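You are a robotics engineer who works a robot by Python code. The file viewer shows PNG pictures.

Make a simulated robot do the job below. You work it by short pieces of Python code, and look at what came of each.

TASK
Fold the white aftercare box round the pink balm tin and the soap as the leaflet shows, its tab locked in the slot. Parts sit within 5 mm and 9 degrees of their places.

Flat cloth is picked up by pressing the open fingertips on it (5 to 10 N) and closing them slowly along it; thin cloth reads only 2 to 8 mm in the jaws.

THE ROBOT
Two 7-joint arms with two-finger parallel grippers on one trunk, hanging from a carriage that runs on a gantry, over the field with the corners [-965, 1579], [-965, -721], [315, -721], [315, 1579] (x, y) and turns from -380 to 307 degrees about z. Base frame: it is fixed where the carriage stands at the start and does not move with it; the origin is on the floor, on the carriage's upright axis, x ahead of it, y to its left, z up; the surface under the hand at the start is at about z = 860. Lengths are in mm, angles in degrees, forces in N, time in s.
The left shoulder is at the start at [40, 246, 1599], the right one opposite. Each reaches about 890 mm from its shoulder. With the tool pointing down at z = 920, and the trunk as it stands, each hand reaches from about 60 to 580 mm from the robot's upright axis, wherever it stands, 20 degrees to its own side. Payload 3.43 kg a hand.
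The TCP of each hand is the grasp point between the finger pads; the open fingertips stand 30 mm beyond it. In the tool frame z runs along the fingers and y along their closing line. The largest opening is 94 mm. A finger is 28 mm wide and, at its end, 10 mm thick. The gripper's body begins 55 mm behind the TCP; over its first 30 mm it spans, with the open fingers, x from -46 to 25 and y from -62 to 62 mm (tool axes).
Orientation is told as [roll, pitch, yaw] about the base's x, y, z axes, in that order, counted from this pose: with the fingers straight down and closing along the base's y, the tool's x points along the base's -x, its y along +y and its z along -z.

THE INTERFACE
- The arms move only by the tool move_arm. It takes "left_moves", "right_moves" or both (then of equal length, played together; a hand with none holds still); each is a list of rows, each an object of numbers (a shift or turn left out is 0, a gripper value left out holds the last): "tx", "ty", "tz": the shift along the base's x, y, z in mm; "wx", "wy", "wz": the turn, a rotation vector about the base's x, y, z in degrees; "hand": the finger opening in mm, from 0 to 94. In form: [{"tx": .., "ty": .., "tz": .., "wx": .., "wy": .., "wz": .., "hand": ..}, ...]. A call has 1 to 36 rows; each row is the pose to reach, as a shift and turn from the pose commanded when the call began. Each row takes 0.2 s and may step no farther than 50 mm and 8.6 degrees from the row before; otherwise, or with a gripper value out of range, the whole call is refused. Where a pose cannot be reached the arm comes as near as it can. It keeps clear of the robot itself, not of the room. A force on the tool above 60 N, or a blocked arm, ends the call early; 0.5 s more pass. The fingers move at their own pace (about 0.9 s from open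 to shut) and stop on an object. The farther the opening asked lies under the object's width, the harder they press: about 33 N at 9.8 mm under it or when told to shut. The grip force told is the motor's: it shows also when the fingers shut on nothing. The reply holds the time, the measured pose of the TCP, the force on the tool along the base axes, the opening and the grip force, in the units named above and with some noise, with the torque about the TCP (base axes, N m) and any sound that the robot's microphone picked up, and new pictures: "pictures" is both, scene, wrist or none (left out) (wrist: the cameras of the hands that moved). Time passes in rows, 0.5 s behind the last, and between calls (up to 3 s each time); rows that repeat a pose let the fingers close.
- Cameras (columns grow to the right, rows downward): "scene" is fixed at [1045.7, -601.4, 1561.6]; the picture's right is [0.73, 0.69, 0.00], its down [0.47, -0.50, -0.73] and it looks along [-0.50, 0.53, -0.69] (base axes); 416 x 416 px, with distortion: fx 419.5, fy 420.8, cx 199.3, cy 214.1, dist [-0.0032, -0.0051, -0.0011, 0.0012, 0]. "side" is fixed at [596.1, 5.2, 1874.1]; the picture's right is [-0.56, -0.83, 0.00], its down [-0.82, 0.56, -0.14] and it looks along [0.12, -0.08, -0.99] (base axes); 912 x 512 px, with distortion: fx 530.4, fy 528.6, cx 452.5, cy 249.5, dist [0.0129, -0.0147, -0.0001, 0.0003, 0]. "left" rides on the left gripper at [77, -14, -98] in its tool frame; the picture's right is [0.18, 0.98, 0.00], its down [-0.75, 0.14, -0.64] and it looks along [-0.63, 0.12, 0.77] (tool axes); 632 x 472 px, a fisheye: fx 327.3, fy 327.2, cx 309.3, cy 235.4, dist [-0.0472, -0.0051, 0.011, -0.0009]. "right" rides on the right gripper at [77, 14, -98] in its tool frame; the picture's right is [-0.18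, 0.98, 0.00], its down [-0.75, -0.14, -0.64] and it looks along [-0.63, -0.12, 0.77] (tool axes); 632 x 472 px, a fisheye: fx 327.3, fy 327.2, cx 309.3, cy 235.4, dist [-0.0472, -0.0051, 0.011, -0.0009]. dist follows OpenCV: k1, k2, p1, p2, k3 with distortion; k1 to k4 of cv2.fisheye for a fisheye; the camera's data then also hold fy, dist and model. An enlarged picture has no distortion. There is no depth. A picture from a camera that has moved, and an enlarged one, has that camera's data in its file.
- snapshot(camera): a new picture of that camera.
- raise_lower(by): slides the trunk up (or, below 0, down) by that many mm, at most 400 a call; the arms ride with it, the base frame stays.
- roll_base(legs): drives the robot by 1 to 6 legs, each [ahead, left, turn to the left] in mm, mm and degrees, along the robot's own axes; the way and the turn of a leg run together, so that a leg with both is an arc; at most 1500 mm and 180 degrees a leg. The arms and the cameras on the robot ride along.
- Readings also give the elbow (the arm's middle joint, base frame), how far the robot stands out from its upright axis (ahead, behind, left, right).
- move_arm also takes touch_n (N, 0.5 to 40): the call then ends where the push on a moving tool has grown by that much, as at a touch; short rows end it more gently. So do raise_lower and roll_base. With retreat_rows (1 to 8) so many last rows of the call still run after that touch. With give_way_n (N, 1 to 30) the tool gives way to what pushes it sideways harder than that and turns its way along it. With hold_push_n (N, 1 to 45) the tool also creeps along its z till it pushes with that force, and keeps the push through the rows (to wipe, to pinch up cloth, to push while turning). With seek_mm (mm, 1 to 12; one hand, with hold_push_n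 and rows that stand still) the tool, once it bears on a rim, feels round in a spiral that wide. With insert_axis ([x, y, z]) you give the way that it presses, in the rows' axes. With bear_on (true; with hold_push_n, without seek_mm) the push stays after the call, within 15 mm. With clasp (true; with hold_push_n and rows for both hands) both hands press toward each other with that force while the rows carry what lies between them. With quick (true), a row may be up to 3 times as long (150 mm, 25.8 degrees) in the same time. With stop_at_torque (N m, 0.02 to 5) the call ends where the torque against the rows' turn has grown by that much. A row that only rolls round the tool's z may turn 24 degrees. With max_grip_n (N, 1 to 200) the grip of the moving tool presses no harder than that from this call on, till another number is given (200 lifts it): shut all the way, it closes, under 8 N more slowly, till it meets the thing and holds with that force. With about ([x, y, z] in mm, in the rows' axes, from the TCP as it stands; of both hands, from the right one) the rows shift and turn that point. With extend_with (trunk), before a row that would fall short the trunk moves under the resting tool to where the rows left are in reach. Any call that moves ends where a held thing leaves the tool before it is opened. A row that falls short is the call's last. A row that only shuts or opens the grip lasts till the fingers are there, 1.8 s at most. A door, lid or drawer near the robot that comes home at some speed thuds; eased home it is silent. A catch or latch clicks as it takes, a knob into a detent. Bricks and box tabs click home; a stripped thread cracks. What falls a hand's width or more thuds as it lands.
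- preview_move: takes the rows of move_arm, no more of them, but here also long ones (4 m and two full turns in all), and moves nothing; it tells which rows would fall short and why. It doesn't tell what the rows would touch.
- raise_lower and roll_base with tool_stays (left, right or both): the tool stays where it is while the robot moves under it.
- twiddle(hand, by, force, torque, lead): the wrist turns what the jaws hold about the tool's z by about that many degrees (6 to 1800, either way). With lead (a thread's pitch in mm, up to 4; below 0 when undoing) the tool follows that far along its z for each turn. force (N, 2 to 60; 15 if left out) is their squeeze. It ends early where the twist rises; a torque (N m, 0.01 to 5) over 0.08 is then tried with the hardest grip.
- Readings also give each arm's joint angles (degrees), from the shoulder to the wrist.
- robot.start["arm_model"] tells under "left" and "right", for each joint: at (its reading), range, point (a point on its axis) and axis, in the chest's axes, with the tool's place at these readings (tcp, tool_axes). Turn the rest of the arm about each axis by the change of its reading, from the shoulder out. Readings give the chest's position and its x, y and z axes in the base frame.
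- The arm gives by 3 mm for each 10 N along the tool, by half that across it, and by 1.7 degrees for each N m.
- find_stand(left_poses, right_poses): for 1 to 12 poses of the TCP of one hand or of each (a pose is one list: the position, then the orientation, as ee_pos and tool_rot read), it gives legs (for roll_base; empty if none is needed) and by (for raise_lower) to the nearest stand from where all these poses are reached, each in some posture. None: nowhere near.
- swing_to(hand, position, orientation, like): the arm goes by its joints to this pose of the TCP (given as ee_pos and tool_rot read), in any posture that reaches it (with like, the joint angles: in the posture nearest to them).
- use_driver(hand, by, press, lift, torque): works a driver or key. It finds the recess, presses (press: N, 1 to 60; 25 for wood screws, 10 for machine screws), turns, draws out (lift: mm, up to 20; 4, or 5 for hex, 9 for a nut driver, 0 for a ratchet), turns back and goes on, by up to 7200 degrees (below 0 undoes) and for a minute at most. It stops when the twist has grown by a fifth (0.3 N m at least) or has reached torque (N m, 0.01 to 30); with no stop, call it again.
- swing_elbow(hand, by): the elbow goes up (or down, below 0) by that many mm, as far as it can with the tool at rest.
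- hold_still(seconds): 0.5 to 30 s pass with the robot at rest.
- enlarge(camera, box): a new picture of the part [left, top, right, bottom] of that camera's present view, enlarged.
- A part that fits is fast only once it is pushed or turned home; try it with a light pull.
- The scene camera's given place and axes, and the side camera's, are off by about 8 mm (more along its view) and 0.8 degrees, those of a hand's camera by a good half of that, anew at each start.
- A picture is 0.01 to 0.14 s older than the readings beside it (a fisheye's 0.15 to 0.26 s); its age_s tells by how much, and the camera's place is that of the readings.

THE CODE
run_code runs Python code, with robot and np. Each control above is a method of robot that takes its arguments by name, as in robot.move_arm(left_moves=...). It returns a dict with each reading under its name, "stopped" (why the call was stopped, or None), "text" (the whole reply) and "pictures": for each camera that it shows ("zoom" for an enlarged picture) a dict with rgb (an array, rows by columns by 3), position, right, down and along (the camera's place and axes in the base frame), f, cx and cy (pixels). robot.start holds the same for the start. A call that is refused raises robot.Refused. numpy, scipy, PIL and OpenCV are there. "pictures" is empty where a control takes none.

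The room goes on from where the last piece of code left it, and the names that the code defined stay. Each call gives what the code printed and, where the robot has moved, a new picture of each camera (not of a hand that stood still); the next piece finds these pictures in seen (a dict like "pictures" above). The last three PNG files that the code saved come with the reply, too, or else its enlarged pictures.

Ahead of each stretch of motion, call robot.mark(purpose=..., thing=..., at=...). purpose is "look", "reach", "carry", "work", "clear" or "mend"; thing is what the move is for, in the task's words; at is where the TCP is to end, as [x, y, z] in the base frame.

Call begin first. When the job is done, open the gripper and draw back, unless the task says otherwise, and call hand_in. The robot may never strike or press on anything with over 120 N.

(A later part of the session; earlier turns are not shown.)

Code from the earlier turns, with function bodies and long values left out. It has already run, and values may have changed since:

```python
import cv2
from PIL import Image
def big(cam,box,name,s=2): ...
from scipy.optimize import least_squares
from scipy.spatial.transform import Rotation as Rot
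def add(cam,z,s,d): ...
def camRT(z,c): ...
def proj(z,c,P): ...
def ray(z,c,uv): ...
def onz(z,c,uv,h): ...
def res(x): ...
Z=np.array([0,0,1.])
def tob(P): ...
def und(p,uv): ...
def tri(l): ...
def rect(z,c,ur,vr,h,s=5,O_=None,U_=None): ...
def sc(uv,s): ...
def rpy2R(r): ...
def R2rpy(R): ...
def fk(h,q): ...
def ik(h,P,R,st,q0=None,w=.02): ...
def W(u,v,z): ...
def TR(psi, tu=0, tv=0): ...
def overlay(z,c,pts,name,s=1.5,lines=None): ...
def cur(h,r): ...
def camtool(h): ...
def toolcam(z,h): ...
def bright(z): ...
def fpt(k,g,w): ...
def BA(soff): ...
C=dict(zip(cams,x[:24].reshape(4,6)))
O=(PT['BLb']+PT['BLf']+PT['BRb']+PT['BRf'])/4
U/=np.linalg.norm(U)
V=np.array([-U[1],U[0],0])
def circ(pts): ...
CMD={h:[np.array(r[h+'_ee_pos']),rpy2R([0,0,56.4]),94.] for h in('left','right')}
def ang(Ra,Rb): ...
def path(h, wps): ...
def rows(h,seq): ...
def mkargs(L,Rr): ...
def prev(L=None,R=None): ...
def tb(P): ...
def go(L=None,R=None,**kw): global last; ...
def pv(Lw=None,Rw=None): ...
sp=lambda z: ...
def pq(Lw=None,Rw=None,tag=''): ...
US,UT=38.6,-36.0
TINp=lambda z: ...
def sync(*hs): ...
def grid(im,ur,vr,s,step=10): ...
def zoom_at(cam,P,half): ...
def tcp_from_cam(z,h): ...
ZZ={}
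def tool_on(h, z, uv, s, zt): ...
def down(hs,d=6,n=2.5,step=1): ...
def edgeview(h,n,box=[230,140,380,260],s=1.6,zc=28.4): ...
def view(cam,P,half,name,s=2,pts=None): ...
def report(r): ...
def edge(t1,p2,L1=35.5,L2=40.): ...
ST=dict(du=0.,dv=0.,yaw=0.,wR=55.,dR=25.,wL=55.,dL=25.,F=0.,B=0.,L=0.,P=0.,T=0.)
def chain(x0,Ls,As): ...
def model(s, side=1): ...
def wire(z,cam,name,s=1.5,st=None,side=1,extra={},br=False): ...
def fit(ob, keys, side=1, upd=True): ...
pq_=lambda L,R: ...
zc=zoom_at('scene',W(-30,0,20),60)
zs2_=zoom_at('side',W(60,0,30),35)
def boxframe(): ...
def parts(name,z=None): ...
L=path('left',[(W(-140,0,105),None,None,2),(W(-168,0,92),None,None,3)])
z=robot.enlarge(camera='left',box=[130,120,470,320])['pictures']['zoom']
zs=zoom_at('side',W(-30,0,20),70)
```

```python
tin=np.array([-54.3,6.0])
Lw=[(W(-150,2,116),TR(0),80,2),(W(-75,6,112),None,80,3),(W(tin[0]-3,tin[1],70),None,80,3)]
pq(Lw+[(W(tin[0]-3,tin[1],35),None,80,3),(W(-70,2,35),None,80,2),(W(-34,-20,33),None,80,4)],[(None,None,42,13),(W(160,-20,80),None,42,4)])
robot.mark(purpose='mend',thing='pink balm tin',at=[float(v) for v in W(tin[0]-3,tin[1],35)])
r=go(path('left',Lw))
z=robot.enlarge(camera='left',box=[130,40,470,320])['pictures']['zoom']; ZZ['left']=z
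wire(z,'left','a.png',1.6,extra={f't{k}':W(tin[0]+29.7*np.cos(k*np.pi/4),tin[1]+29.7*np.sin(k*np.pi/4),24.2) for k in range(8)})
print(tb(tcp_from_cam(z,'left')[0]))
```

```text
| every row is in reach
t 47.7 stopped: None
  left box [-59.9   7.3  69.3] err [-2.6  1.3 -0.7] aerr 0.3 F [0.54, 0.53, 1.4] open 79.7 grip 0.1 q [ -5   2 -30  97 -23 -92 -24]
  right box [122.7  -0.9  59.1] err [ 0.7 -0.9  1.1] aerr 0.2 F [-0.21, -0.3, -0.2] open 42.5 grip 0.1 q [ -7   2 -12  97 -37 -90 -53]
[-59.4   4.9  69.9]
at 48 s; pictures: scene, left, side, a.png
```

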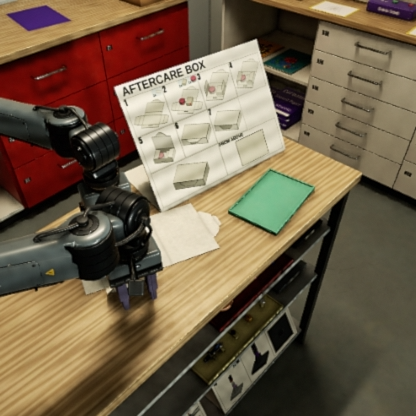

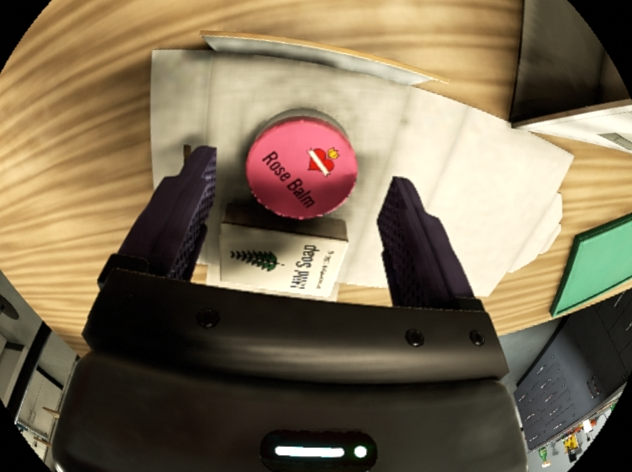

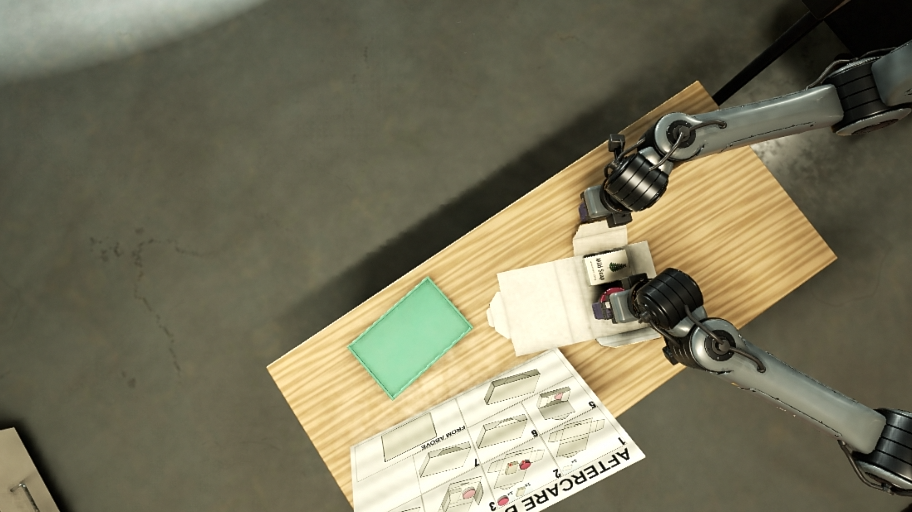

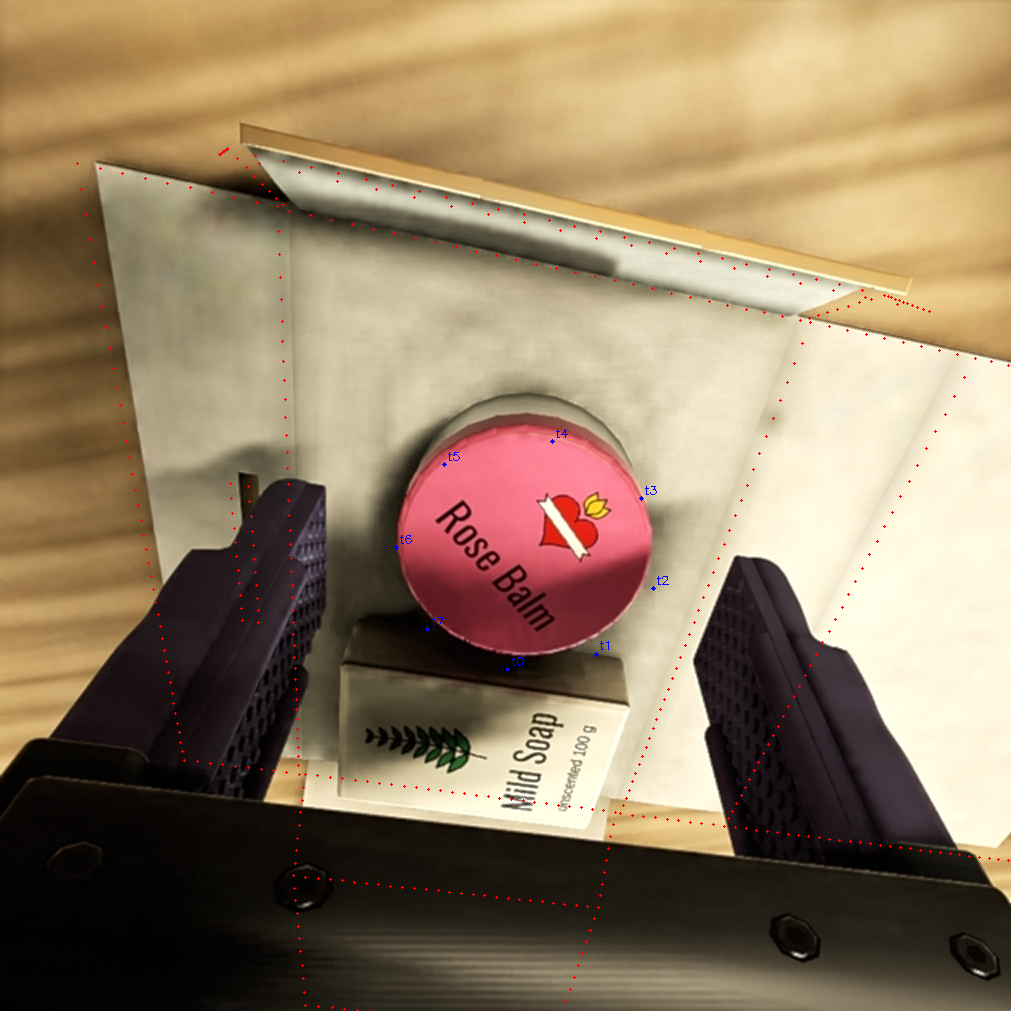

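```python
g=W(tin[0]-4,tin[1],36)
r=go(path('left',[(g,None,80,3)])+[(g,TR(0),45)],max_grip_n=12)
g2=g-12.4*U-4.3*V
r=go(path('left',[(g+3*Z-2*U,None,45,1),(g2+3*Z,None,45,2),(g2+0.3*Z,None,45,1)])+[(g2+.3*Z,TR(0),45)]*2)
def pnp(h,z,s,d,st=None,side=1):
    # correct the camera's reported place by box corners seen in it; returns the picture dict with the corrected place
    M=model(st or ST,side)
    def mk(x):
        zz=dict(z); zz['position']=np.array(z['position'])+x[:3]; Rr=Rot.from_rotvec(np.radians(x[3:])).as_matrix()
        for k in('right','down','along'): zz[k]=Rr@np.array(z[k])
        return zz
    f=lambda x:np.r_[np.concatenate([proj(mk(x),C[h],M[k])[0]-sc(uv,s) for k,uv in d.items()]),x[:3]/2,x[3:]/.25]
    s_=least_squares(f,np.zeros(6)); zz=mk(s_.x); print('cam shift',np.array([U,V,Z])@s_.x[:3],'rms px %.2f'%np.sqrt(np.mean(s_.fun[:-6]**2)),'tcp',tb(tcp_from_cam(zz,h)[0])); return zz
def tinpts(c,hh=24.2): return {f't{k}':W(c[0]+29.7*np.cos(k*np.pi/4),c[1]+29.7*np.sin(k*np.pi/4),hh) for k in range(8)}
z=robot.enlarge(camera='left',box=[60,20,560,320])['pictures']['zoom']; ZZ['left']=z
wire(z,'left','a.png',2,extra=tinpts((ST['du']+UT,ST['dv'])))
parts('b.png')
```

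```text
t 50.8 stopped: None
  left box [-59.8   5.8  35.1] err [-1.5 -0.2 -0.9] aerr 0.2 F [-0.36, -0.46, 0.1] open 58.7 grip 9.8 q [ -3   4 -33  92 -22 -86 -22]
  right box [122.7  -1.   59. ] err [ 0.7 -1.   1. ] aerr 0.2 F [-0.84, -0.33, -0.8] open 42.5 grip 0.0 q [ -7   2 -12  97 -37 -90 -53]
t 52.2 stopped: None
  left box [-71.8   1.2  36.7] err [-1.1 -0.5  0.4] aerr 0.2 Fmean [-0.1, -0.19, -0.55] open 58.6 grip 10.1 q [ -5   5 -32  94 -23 -86 -23]
  right box [122.7  -1.1  59. ] err [ 0.7 -1.1  1. ] aerr 0.2 Fmean [-0.06, 0.12, 0.19] open 42.5 grip 0.0 q [ -7   2 -12  97 -37 -90 -53]
at 52 s; pictures: scene, left, side, a.png, b.png
```

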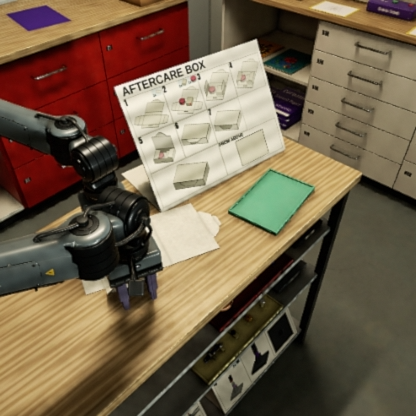

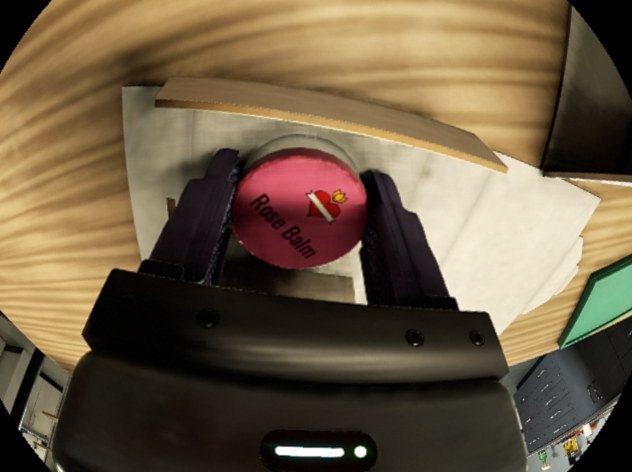

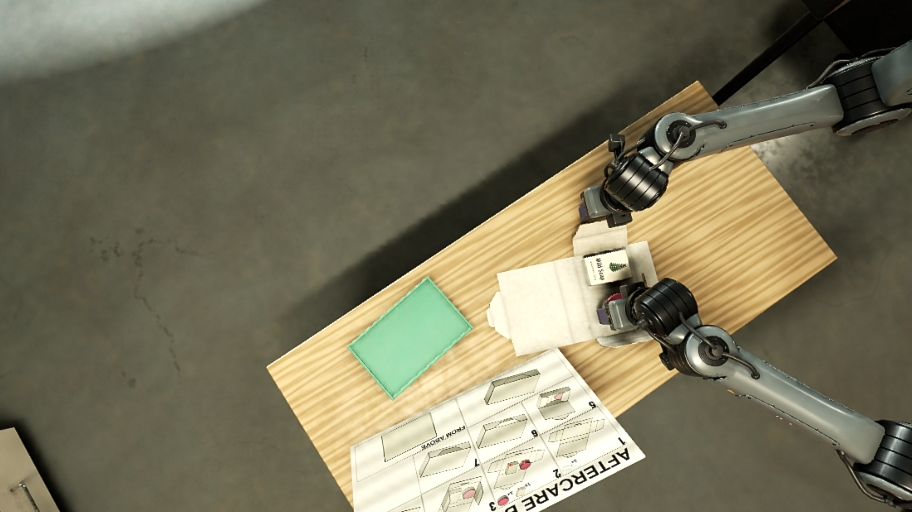

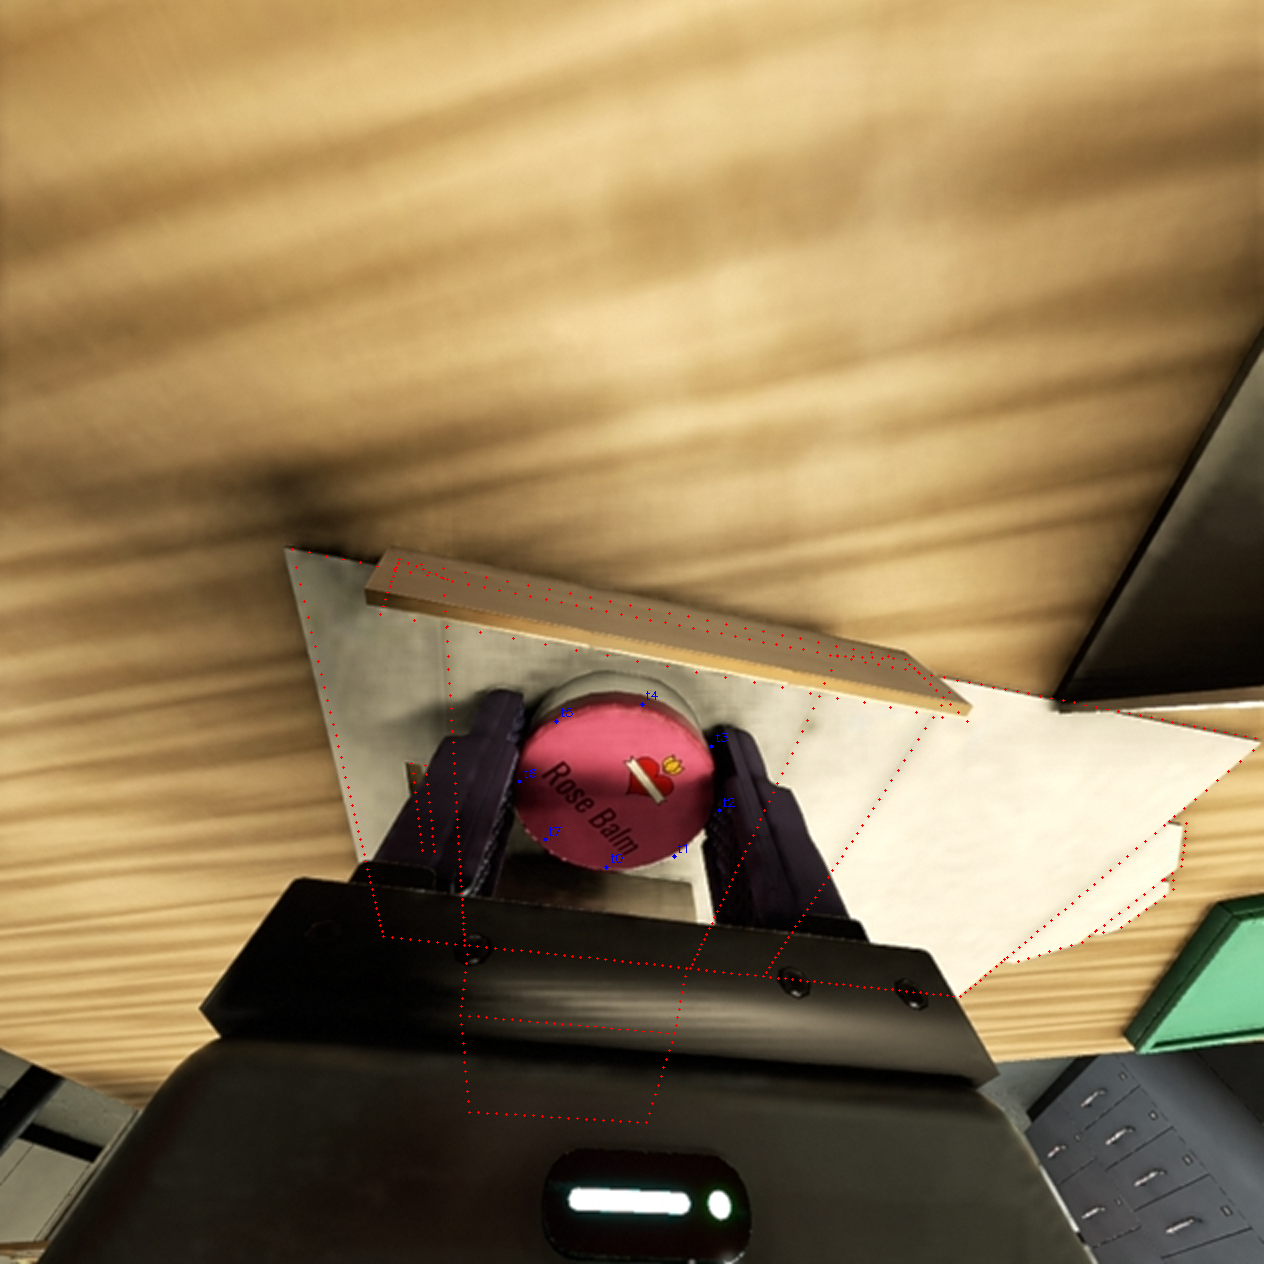

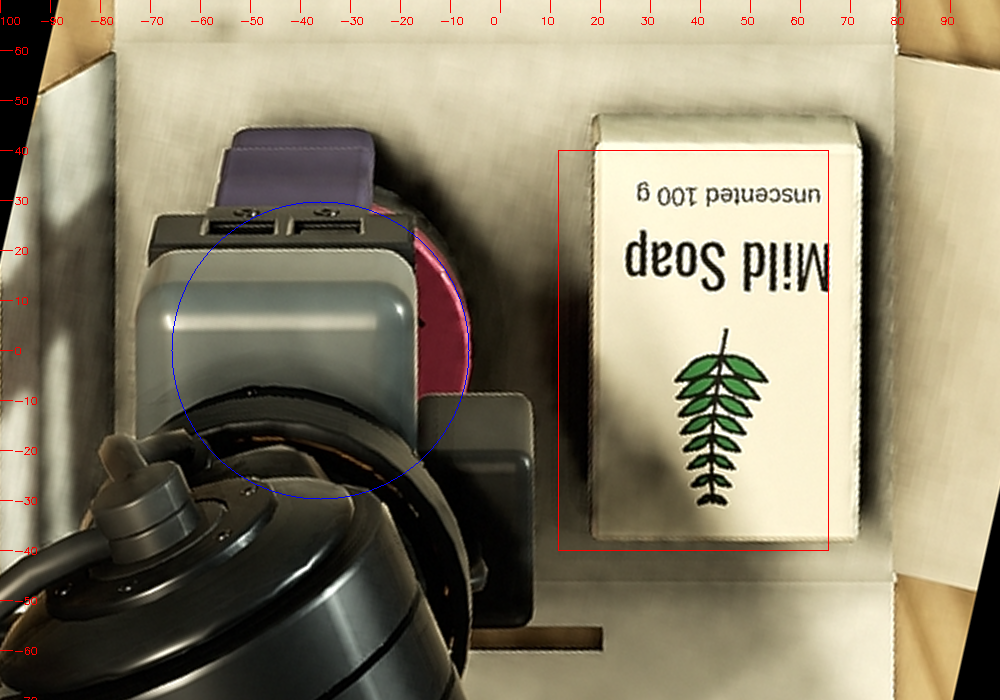

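```python
p=CMD['left'][0].copy()
r=go([(p-1.3*Z,TR(0),45),(p-1.3*Z,TR(0),76),(p-1.3*Z,TR(0),76),(p-1.3*Z,TR(0),76)])
p=CMD['left'][0].copy()
robot.mark(purpose='mend',thing='aftercare box (hold it down)',at=[float(v) for v in p-4*Z])
r=go([(p-k*Z,TR(0),76) for k in (2,4,5.2,5.2,5.2,5.2)])
```

```text
t 53.5 stopped: None
  left box [-71.2   1.1  36.2] err [-0.5 -0.6  1.2] aerr 0.2 Fmean [0.02, 0.07, 0.23] open 75.8 grip 0.1 q [ -5   5 -32  93 -23 -86 -23]
  right box [122.7  -1.   59. ] err [ 0.7 -1.   1. ] aerr 0.2 Fmean [-0.16, -0.34, -0.06] open 42.5 grip 0.0 q [ -7   2 -12  97 -37 -90 -53]
t 54.8 stopped: None
  left box [-71.4   1.2  32.9] err [-0.7 -0.5  3.1] aerr 0.2 Fmean [-1.46, -2.4, 9.21] open 76.3 grip 0.9 q [ -5   5 -32  93 -23 -86 -23]
  right box [122.4  -1.   58.8] err [ 0.4 -1.   0.8] aerr 0.2 Fmean [-0.06, -0.24, -0.01] open 42.5 grip 0.1 q [ -7   2 -12  97 -37 -90 -53]
at 55 s; pictures: scene, left, side
```

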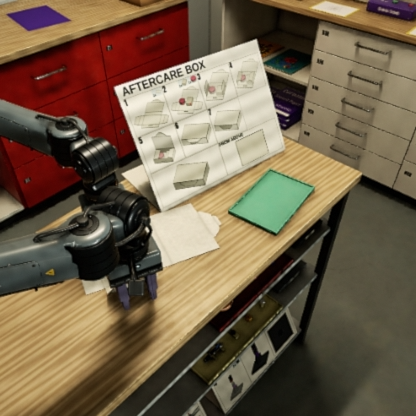

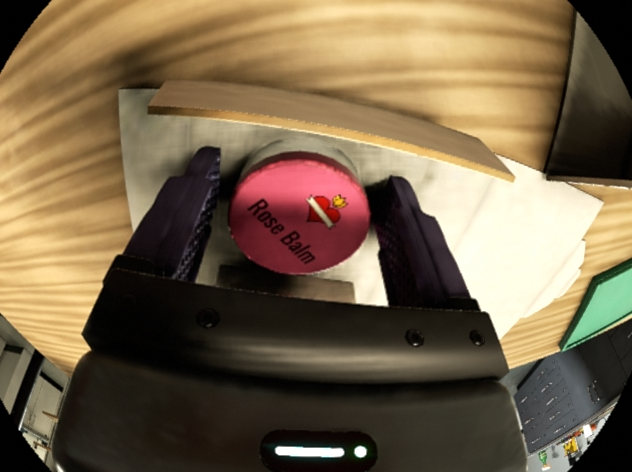

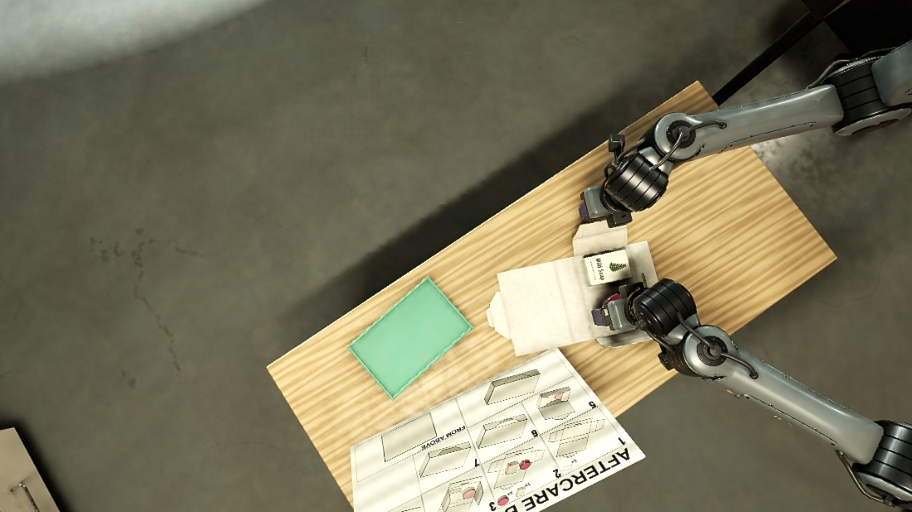

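```python
sh=28*U-18*V
def BW(u,v,z):
    a=np.radians(ST['yaw']); return W(ST['du']+u*np.cos(a)-v*np.sin(a),ST['dv']+u*np.sin(a)+v*np.cos(a),z)
pl=CMD['left'][0].copy()
Lp=path('left',[(pl+0.12*sh,None,76,2),(pl+.88*sh,None,76,5),(pl+sh,None,76,2)])
Rp=path('right',[(CMD['right'][0]+.35*sh+5*U,None,42,2),(BW(136+14+3,0,38.5)+sh,None,42,7)])
pq_(Lp,Rp)
robot.mark(purpose='mend',thing='aftercare box (slide it clear of the leaflet stand)',at=[float(v) for v in pl+sh])
r=go(Lp+[Lp[-1]]*2,Rp)
ST['du']+=28; ST['dv']-=18
zs=zoom_at('side',BW(0,30,20),85); wire(zs,'side','a.png',1.5)
parts('b.png')
```

```text
every row is in reach
t 57.9 stopped: None
  left box [-44.  -14.3  32.3] err [-1.3  2.   2.5] aerr 0.2 Fmean [-2.86, 2.28, 7.51] open 75.5 grip 0.0 q [ -3   5 -38  91 -20 -86 -20]
  right box [148.7 -17.3  38.5] err [-1.3 -0.5 -0. ] aerr 0.2 Fmean [-0.02, -0.04, 0.19] open 42.5 grip 0.0 q [ -9   5  -9  96 -38 -86 -54]
at 58 s; pictures: scene, right, left, side, a.png, b.png
```

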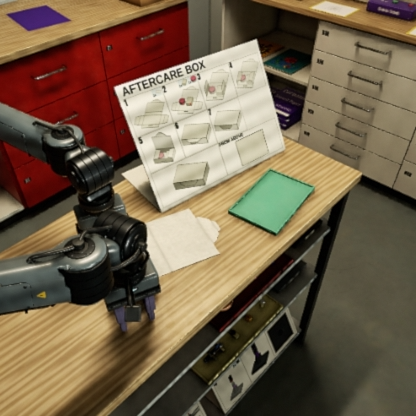

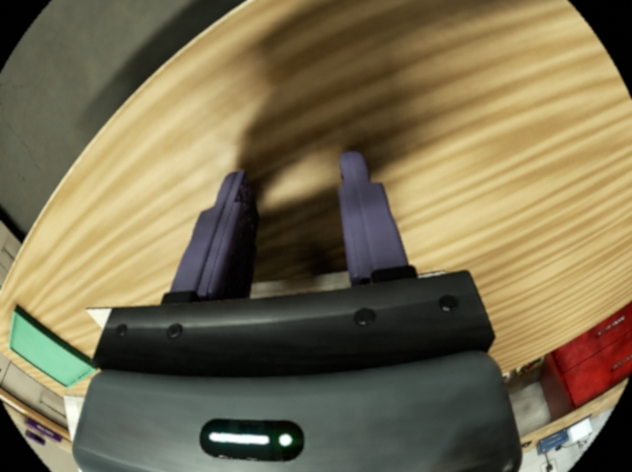

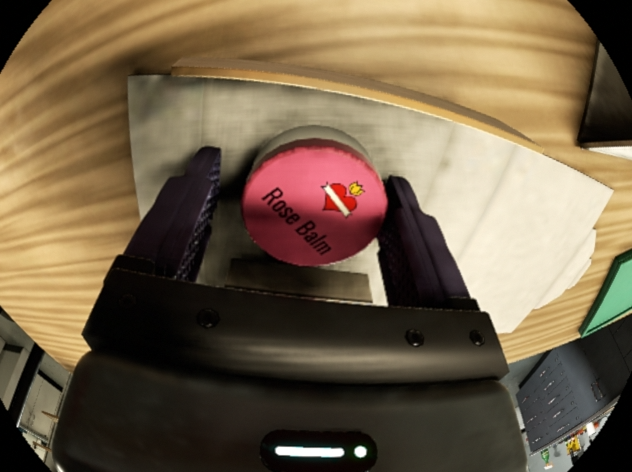

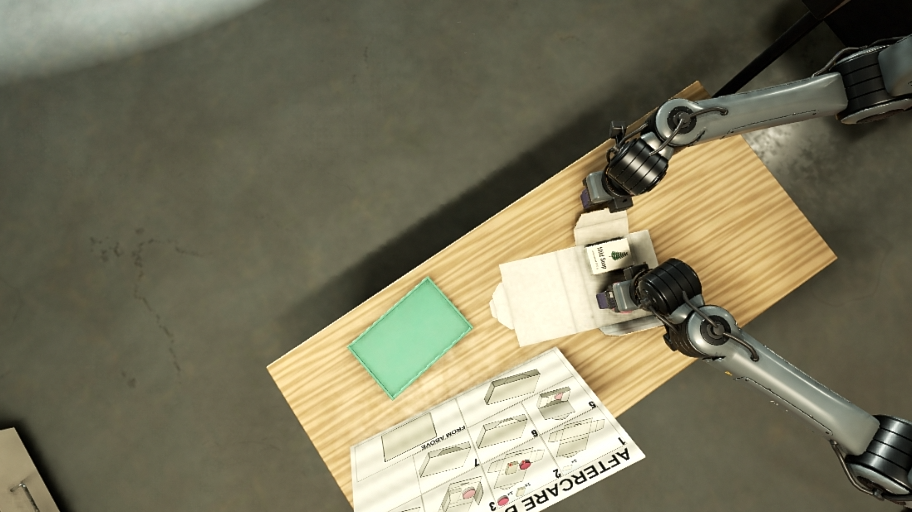

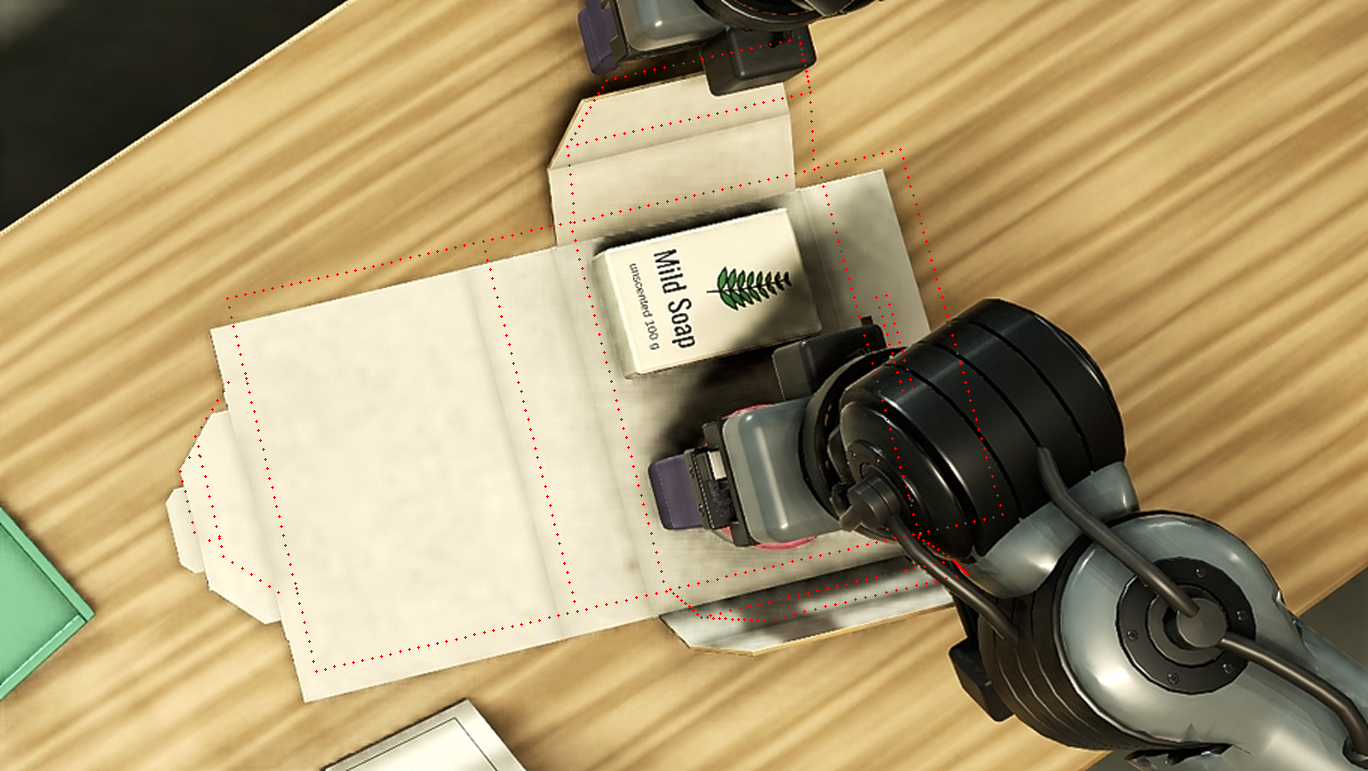

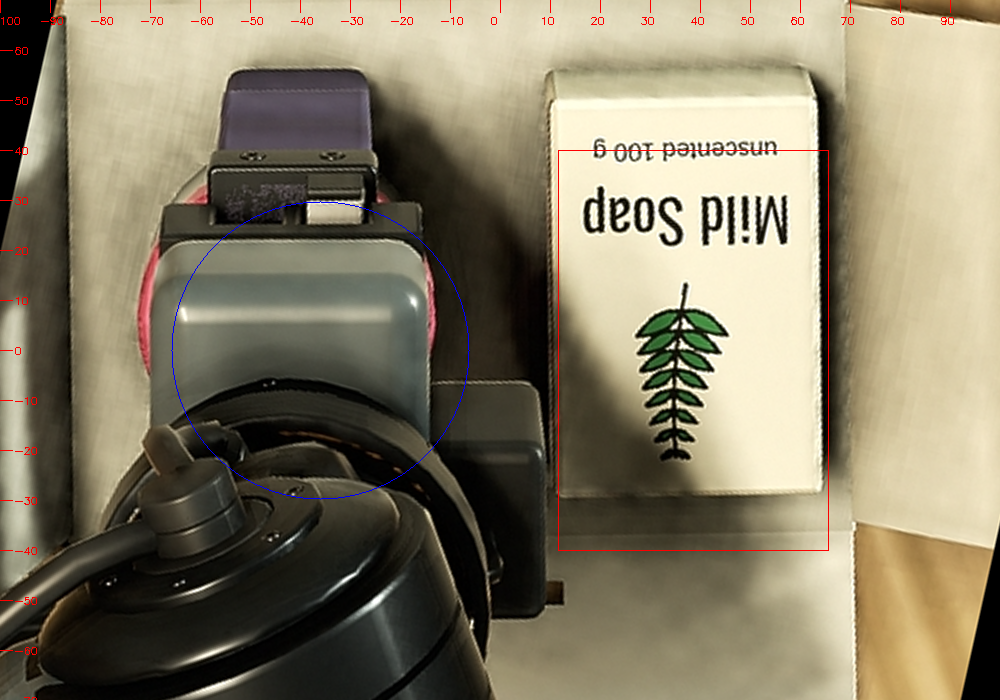

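```python
fit([('side',zs,1.5,dict(LR=(210,330),LL=(304,702),FR=(883,170),BRb=(556,246),BRf=(795,190),BLb=(661,616)),1),('side',zs,1.5,dict(WRb=(550,168),DRb=(583,100),WLb=(691,649),DLb=(753,653)),0)],['du','dv','yaw','wR','dR','wL','dL'])
parts('b.png')
z=robot.enlarge(camera='left',box=[60,20,560,320])['pictures']['zoom']; ZZ['left']=z
c=tb(BW(UT,0,0)); wire(z,'left','a.png',2,extra=tinpts(c))
```

```text
{'du': -11.2, 'dv': -7.7, 'yaw': 0.7, 'wR': 30.5, 'dR': 28.6, 'wL': 68.4, 'dL': 16.5} rms mm 0.49
at 58 s; pictures: b.png, a.png
```

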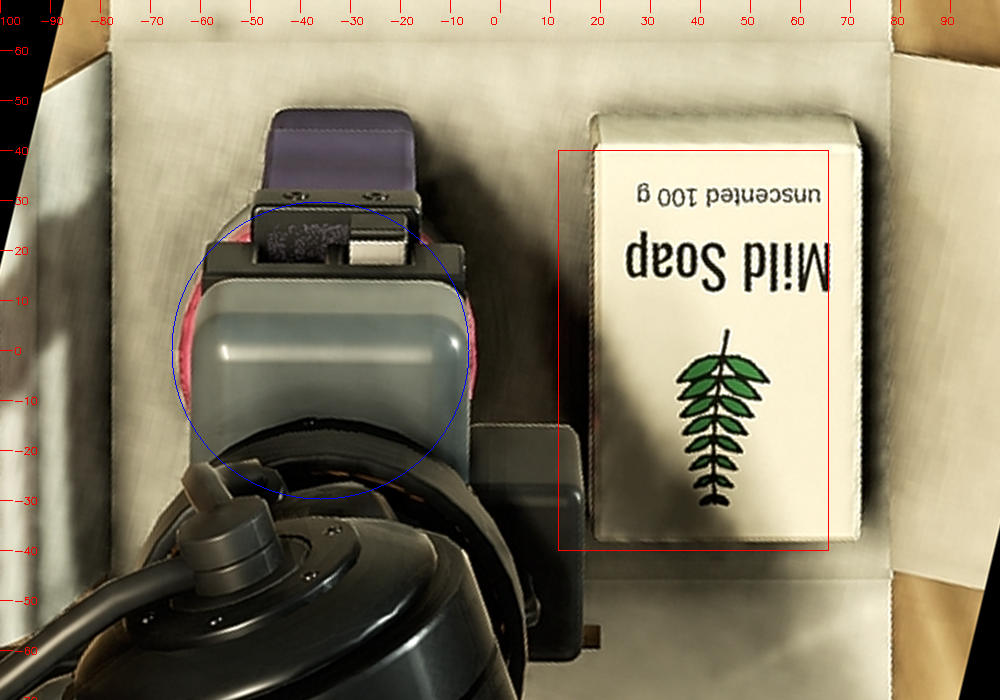

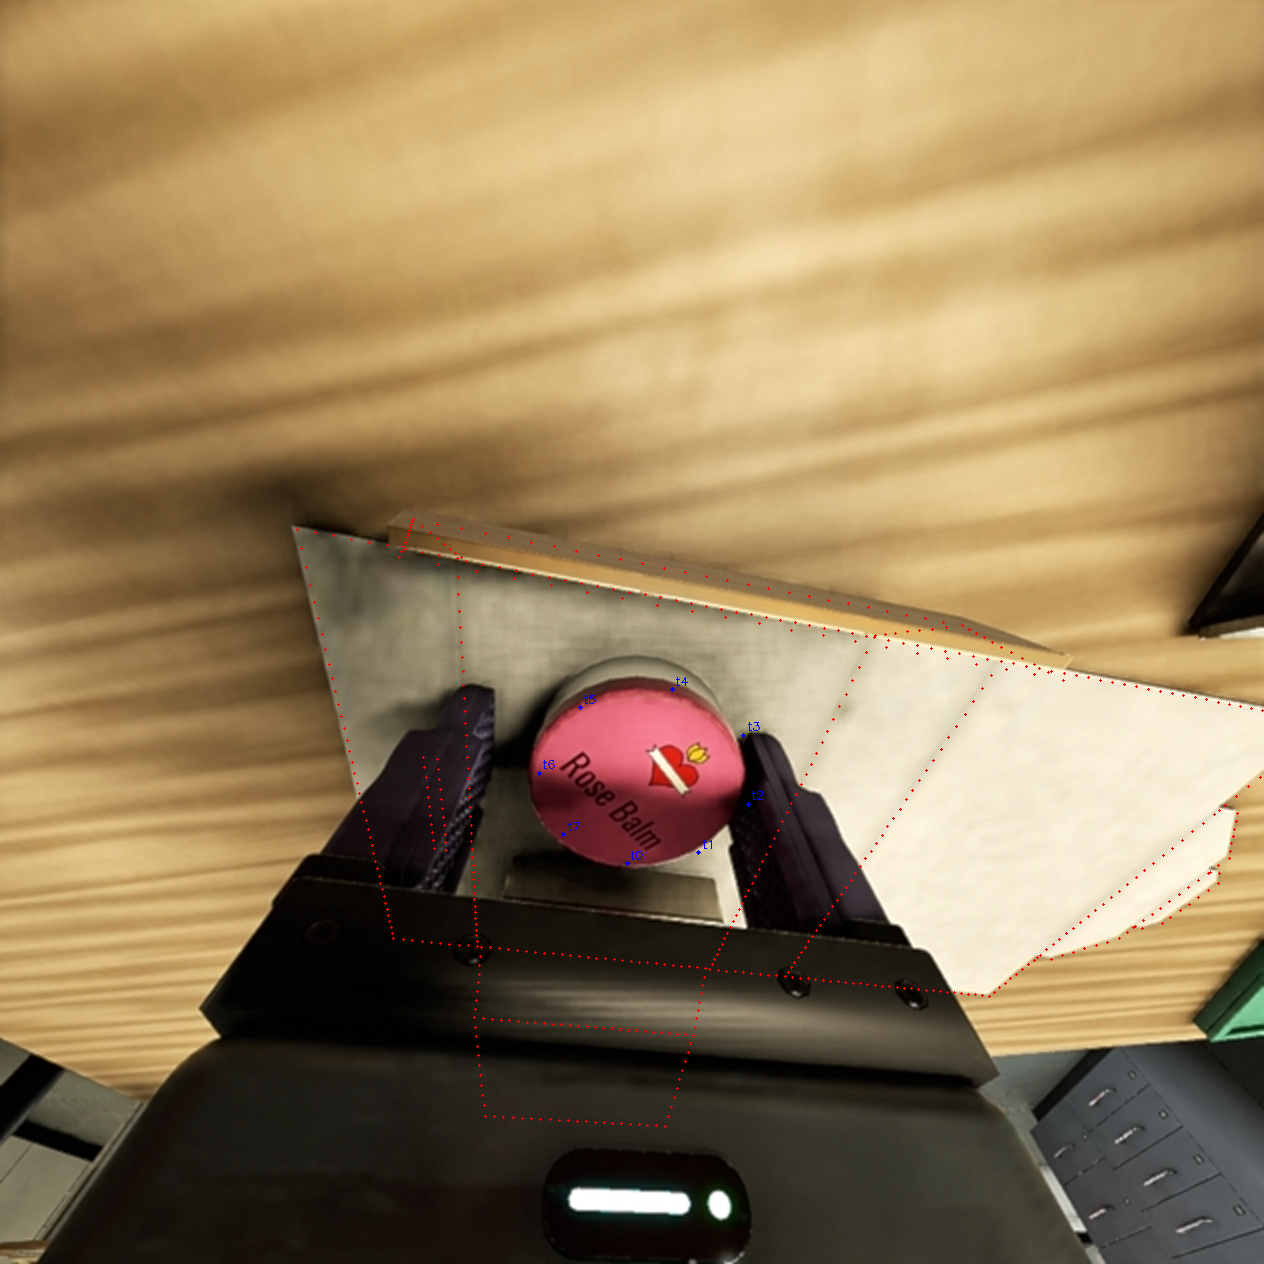

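```python
def RB(psi,tu=0,tv=0): return Rot.from_euler('z',ST['yaw'],degrees=True).as_matrix()@TR(psi,tu,tv)
arc=[(134.5,7),(128,10.5),(120.3,15),(113,18.5),(106.2,21),(100.2,23.5),(95,25.8),(90.5,27.5),(86,28.2),(81.4,28.5),(76.5,28.2),(71.6,27.2),(67.5,25.3),(64.3,23.4),(61.8,21.8)]
R=[(BW(u+13.5,0,z+31.2),RB(180,1),42) for u,z in arc]; R+=[R[-1]]*4
pl=CMD['left'][0].copy(); L=[(pl-0.8*Z-.4*U+.4*V,TR(0),76)]
t=robot.preview_move(**mkargs(L,R)[1])['text']; print(t)
if 'short' not in t:
    robot.mark(purpose='work',thing='right side wall of the aftercare box',at=[float(v) for v in R[-1][0]])
    r=go(L,R)
    ST.update(wR=133,dR=30)
    zs=zoom_at('side',BW(20,0,20),55); wire(zs,'side','a.png',1.4)
    z=robot.enlarge(camera='right',box=[130,90,470,320])['pictures']['zoom']; ZZ['right']=z; wire(z,'right','c.png',1.6,side=-1,br=True)
```

```text
every row is in reach
t 61.7 stopped: None
  left box [-43.5 -14.6  32.2] err [-0.4  1.3  3.2] aerr 0.3 Fmean [-4.67, -1.18, 11.69] open 75.6 grip 0.2 q [ -3   5 -38  91 -20 -86 -20]
  right box [65.5 -6.9 55.9] err [ 1.5 -0.1  2.9] aerr 0.4 Fmean [5.75, -0.14, 4.5] open 42.5 grip 0.1 q [ -5   4 -23  96 -34 -90 -46]
at 62 s; pictures: scene, right, side, a.png, c.png
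```

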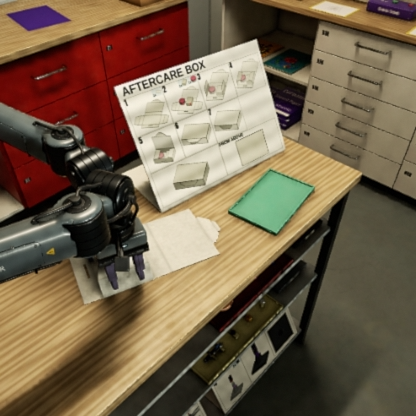

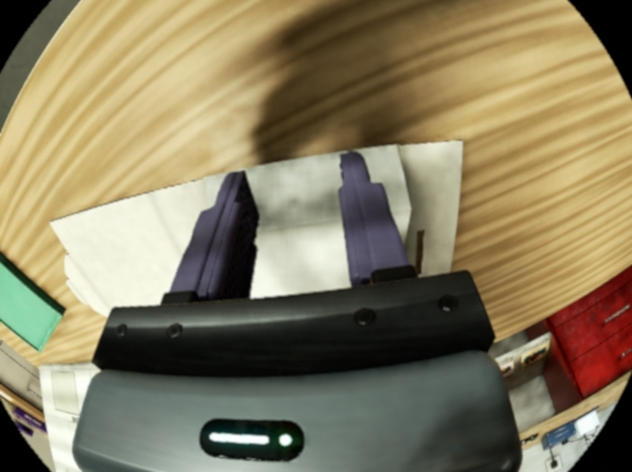

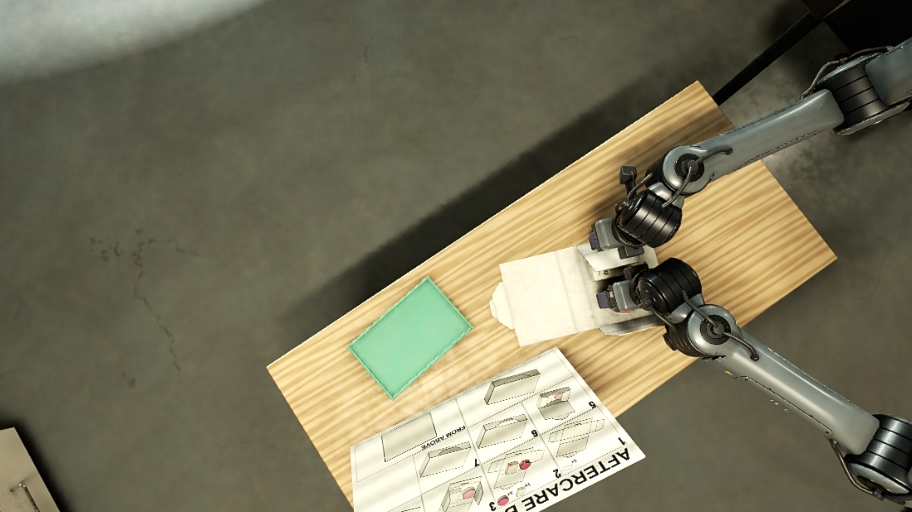

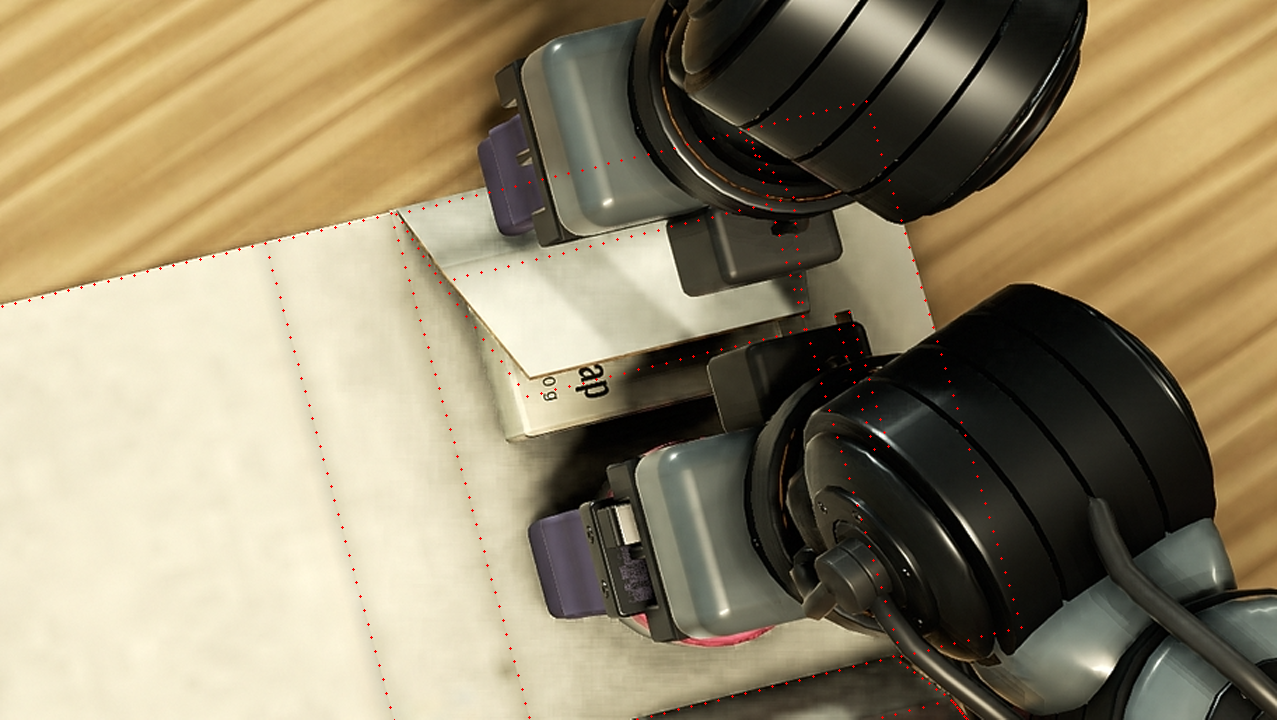

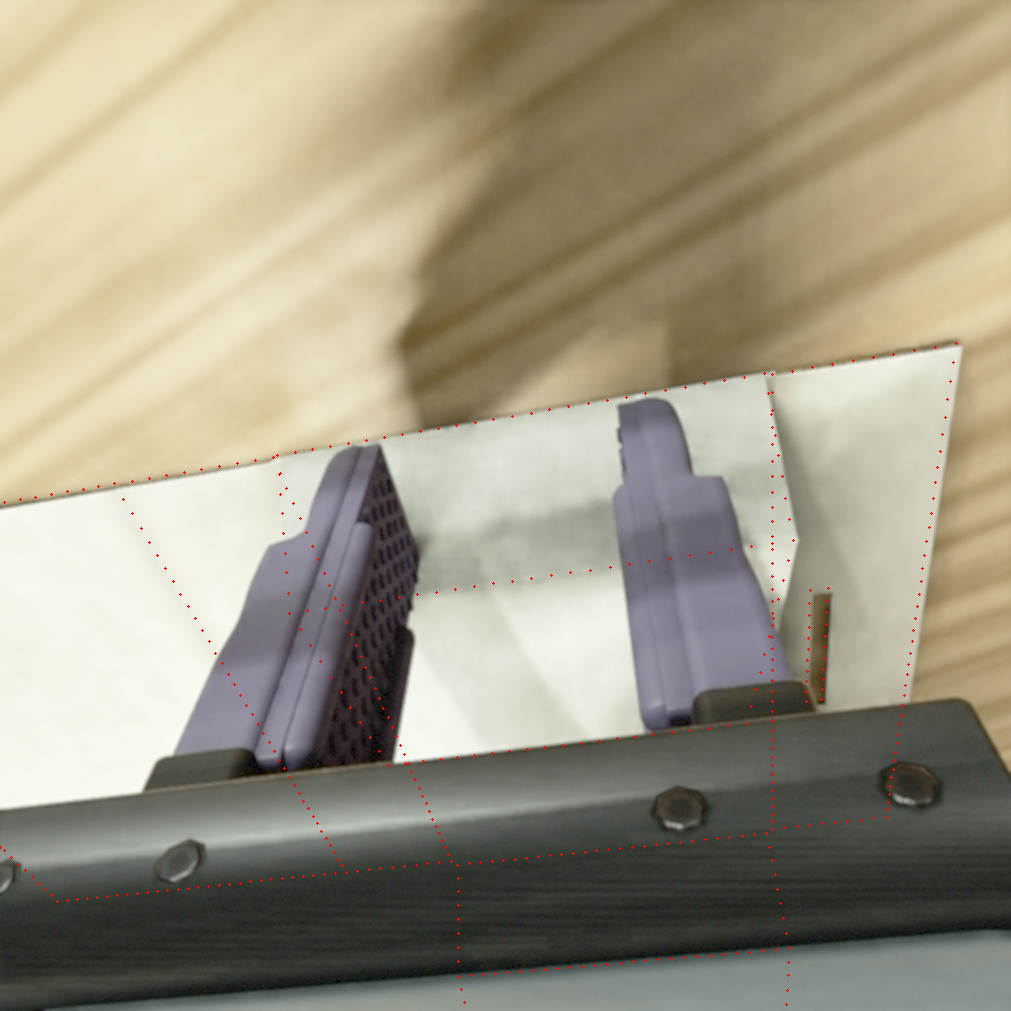

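```python
fit([('side',zs,1.4,dict(WRb=(443,268),DRb=(531,377),DRf=(808,311)),0),('side',zs,1.4,dict(BRb=(397,211)),1)],['du','dv','wR','dR'])
Rw=[(BW(u+13.5,0,z+31.2),RB(180,1),42,n) for u,z,n in ((72,31,2),(86,48,2),(97,72,2),(93,83,2),(74,84,2))]
pl=CMD['left'][0].copy()
Lw=[(None,None,76,3),(pl+5*Z+1.5*V,None,82,1),(pl+45*Z+5*V-3*U,None,82,2),(BW(-50,0,116),RB(0),42,3),(BW(-135,0,116),RB(0),42,4)]
pq(Lw,Rw)
robot.mark(purpose='reach',thing='dust flaps of the aftercare box',at=[float(v) for v in Rw[-1][0]])
r=go(path('left',Lw),path('right',Rw))
ST.update(wR=67,dR=29)
zs=zoom_at('side',BW(0,0,30),65); wire(zs,'side','a.png',1.5,side=0); parts('b.png')
```

```text
{'du': -10.3, 'dv': -8.4, 'wR': 128.2, 'dR': 29.9} rms mm 0.27
 | every row is in reach
t 65.5 stopped: None
  left box [-147.2  -10.1  117.1] err [-1.9 -0.   1.1] aerr 0.4 F [-0.17, 0.15, 0.2] open 50.8 grip 0.2 q [-19   2 -16 116 -25 -98 -36]
  right box [ 76.   -6.4 115.4] err [-1.2  1.   0.2] aerr 0.3 F [0.04, 0.45, 1.0] open 42.5 grip 0.1 q [  -9   -3  -14  106  -37 -100  -52]
at 66 s; pictures: scene, right, left, side, a.png, b.png
```

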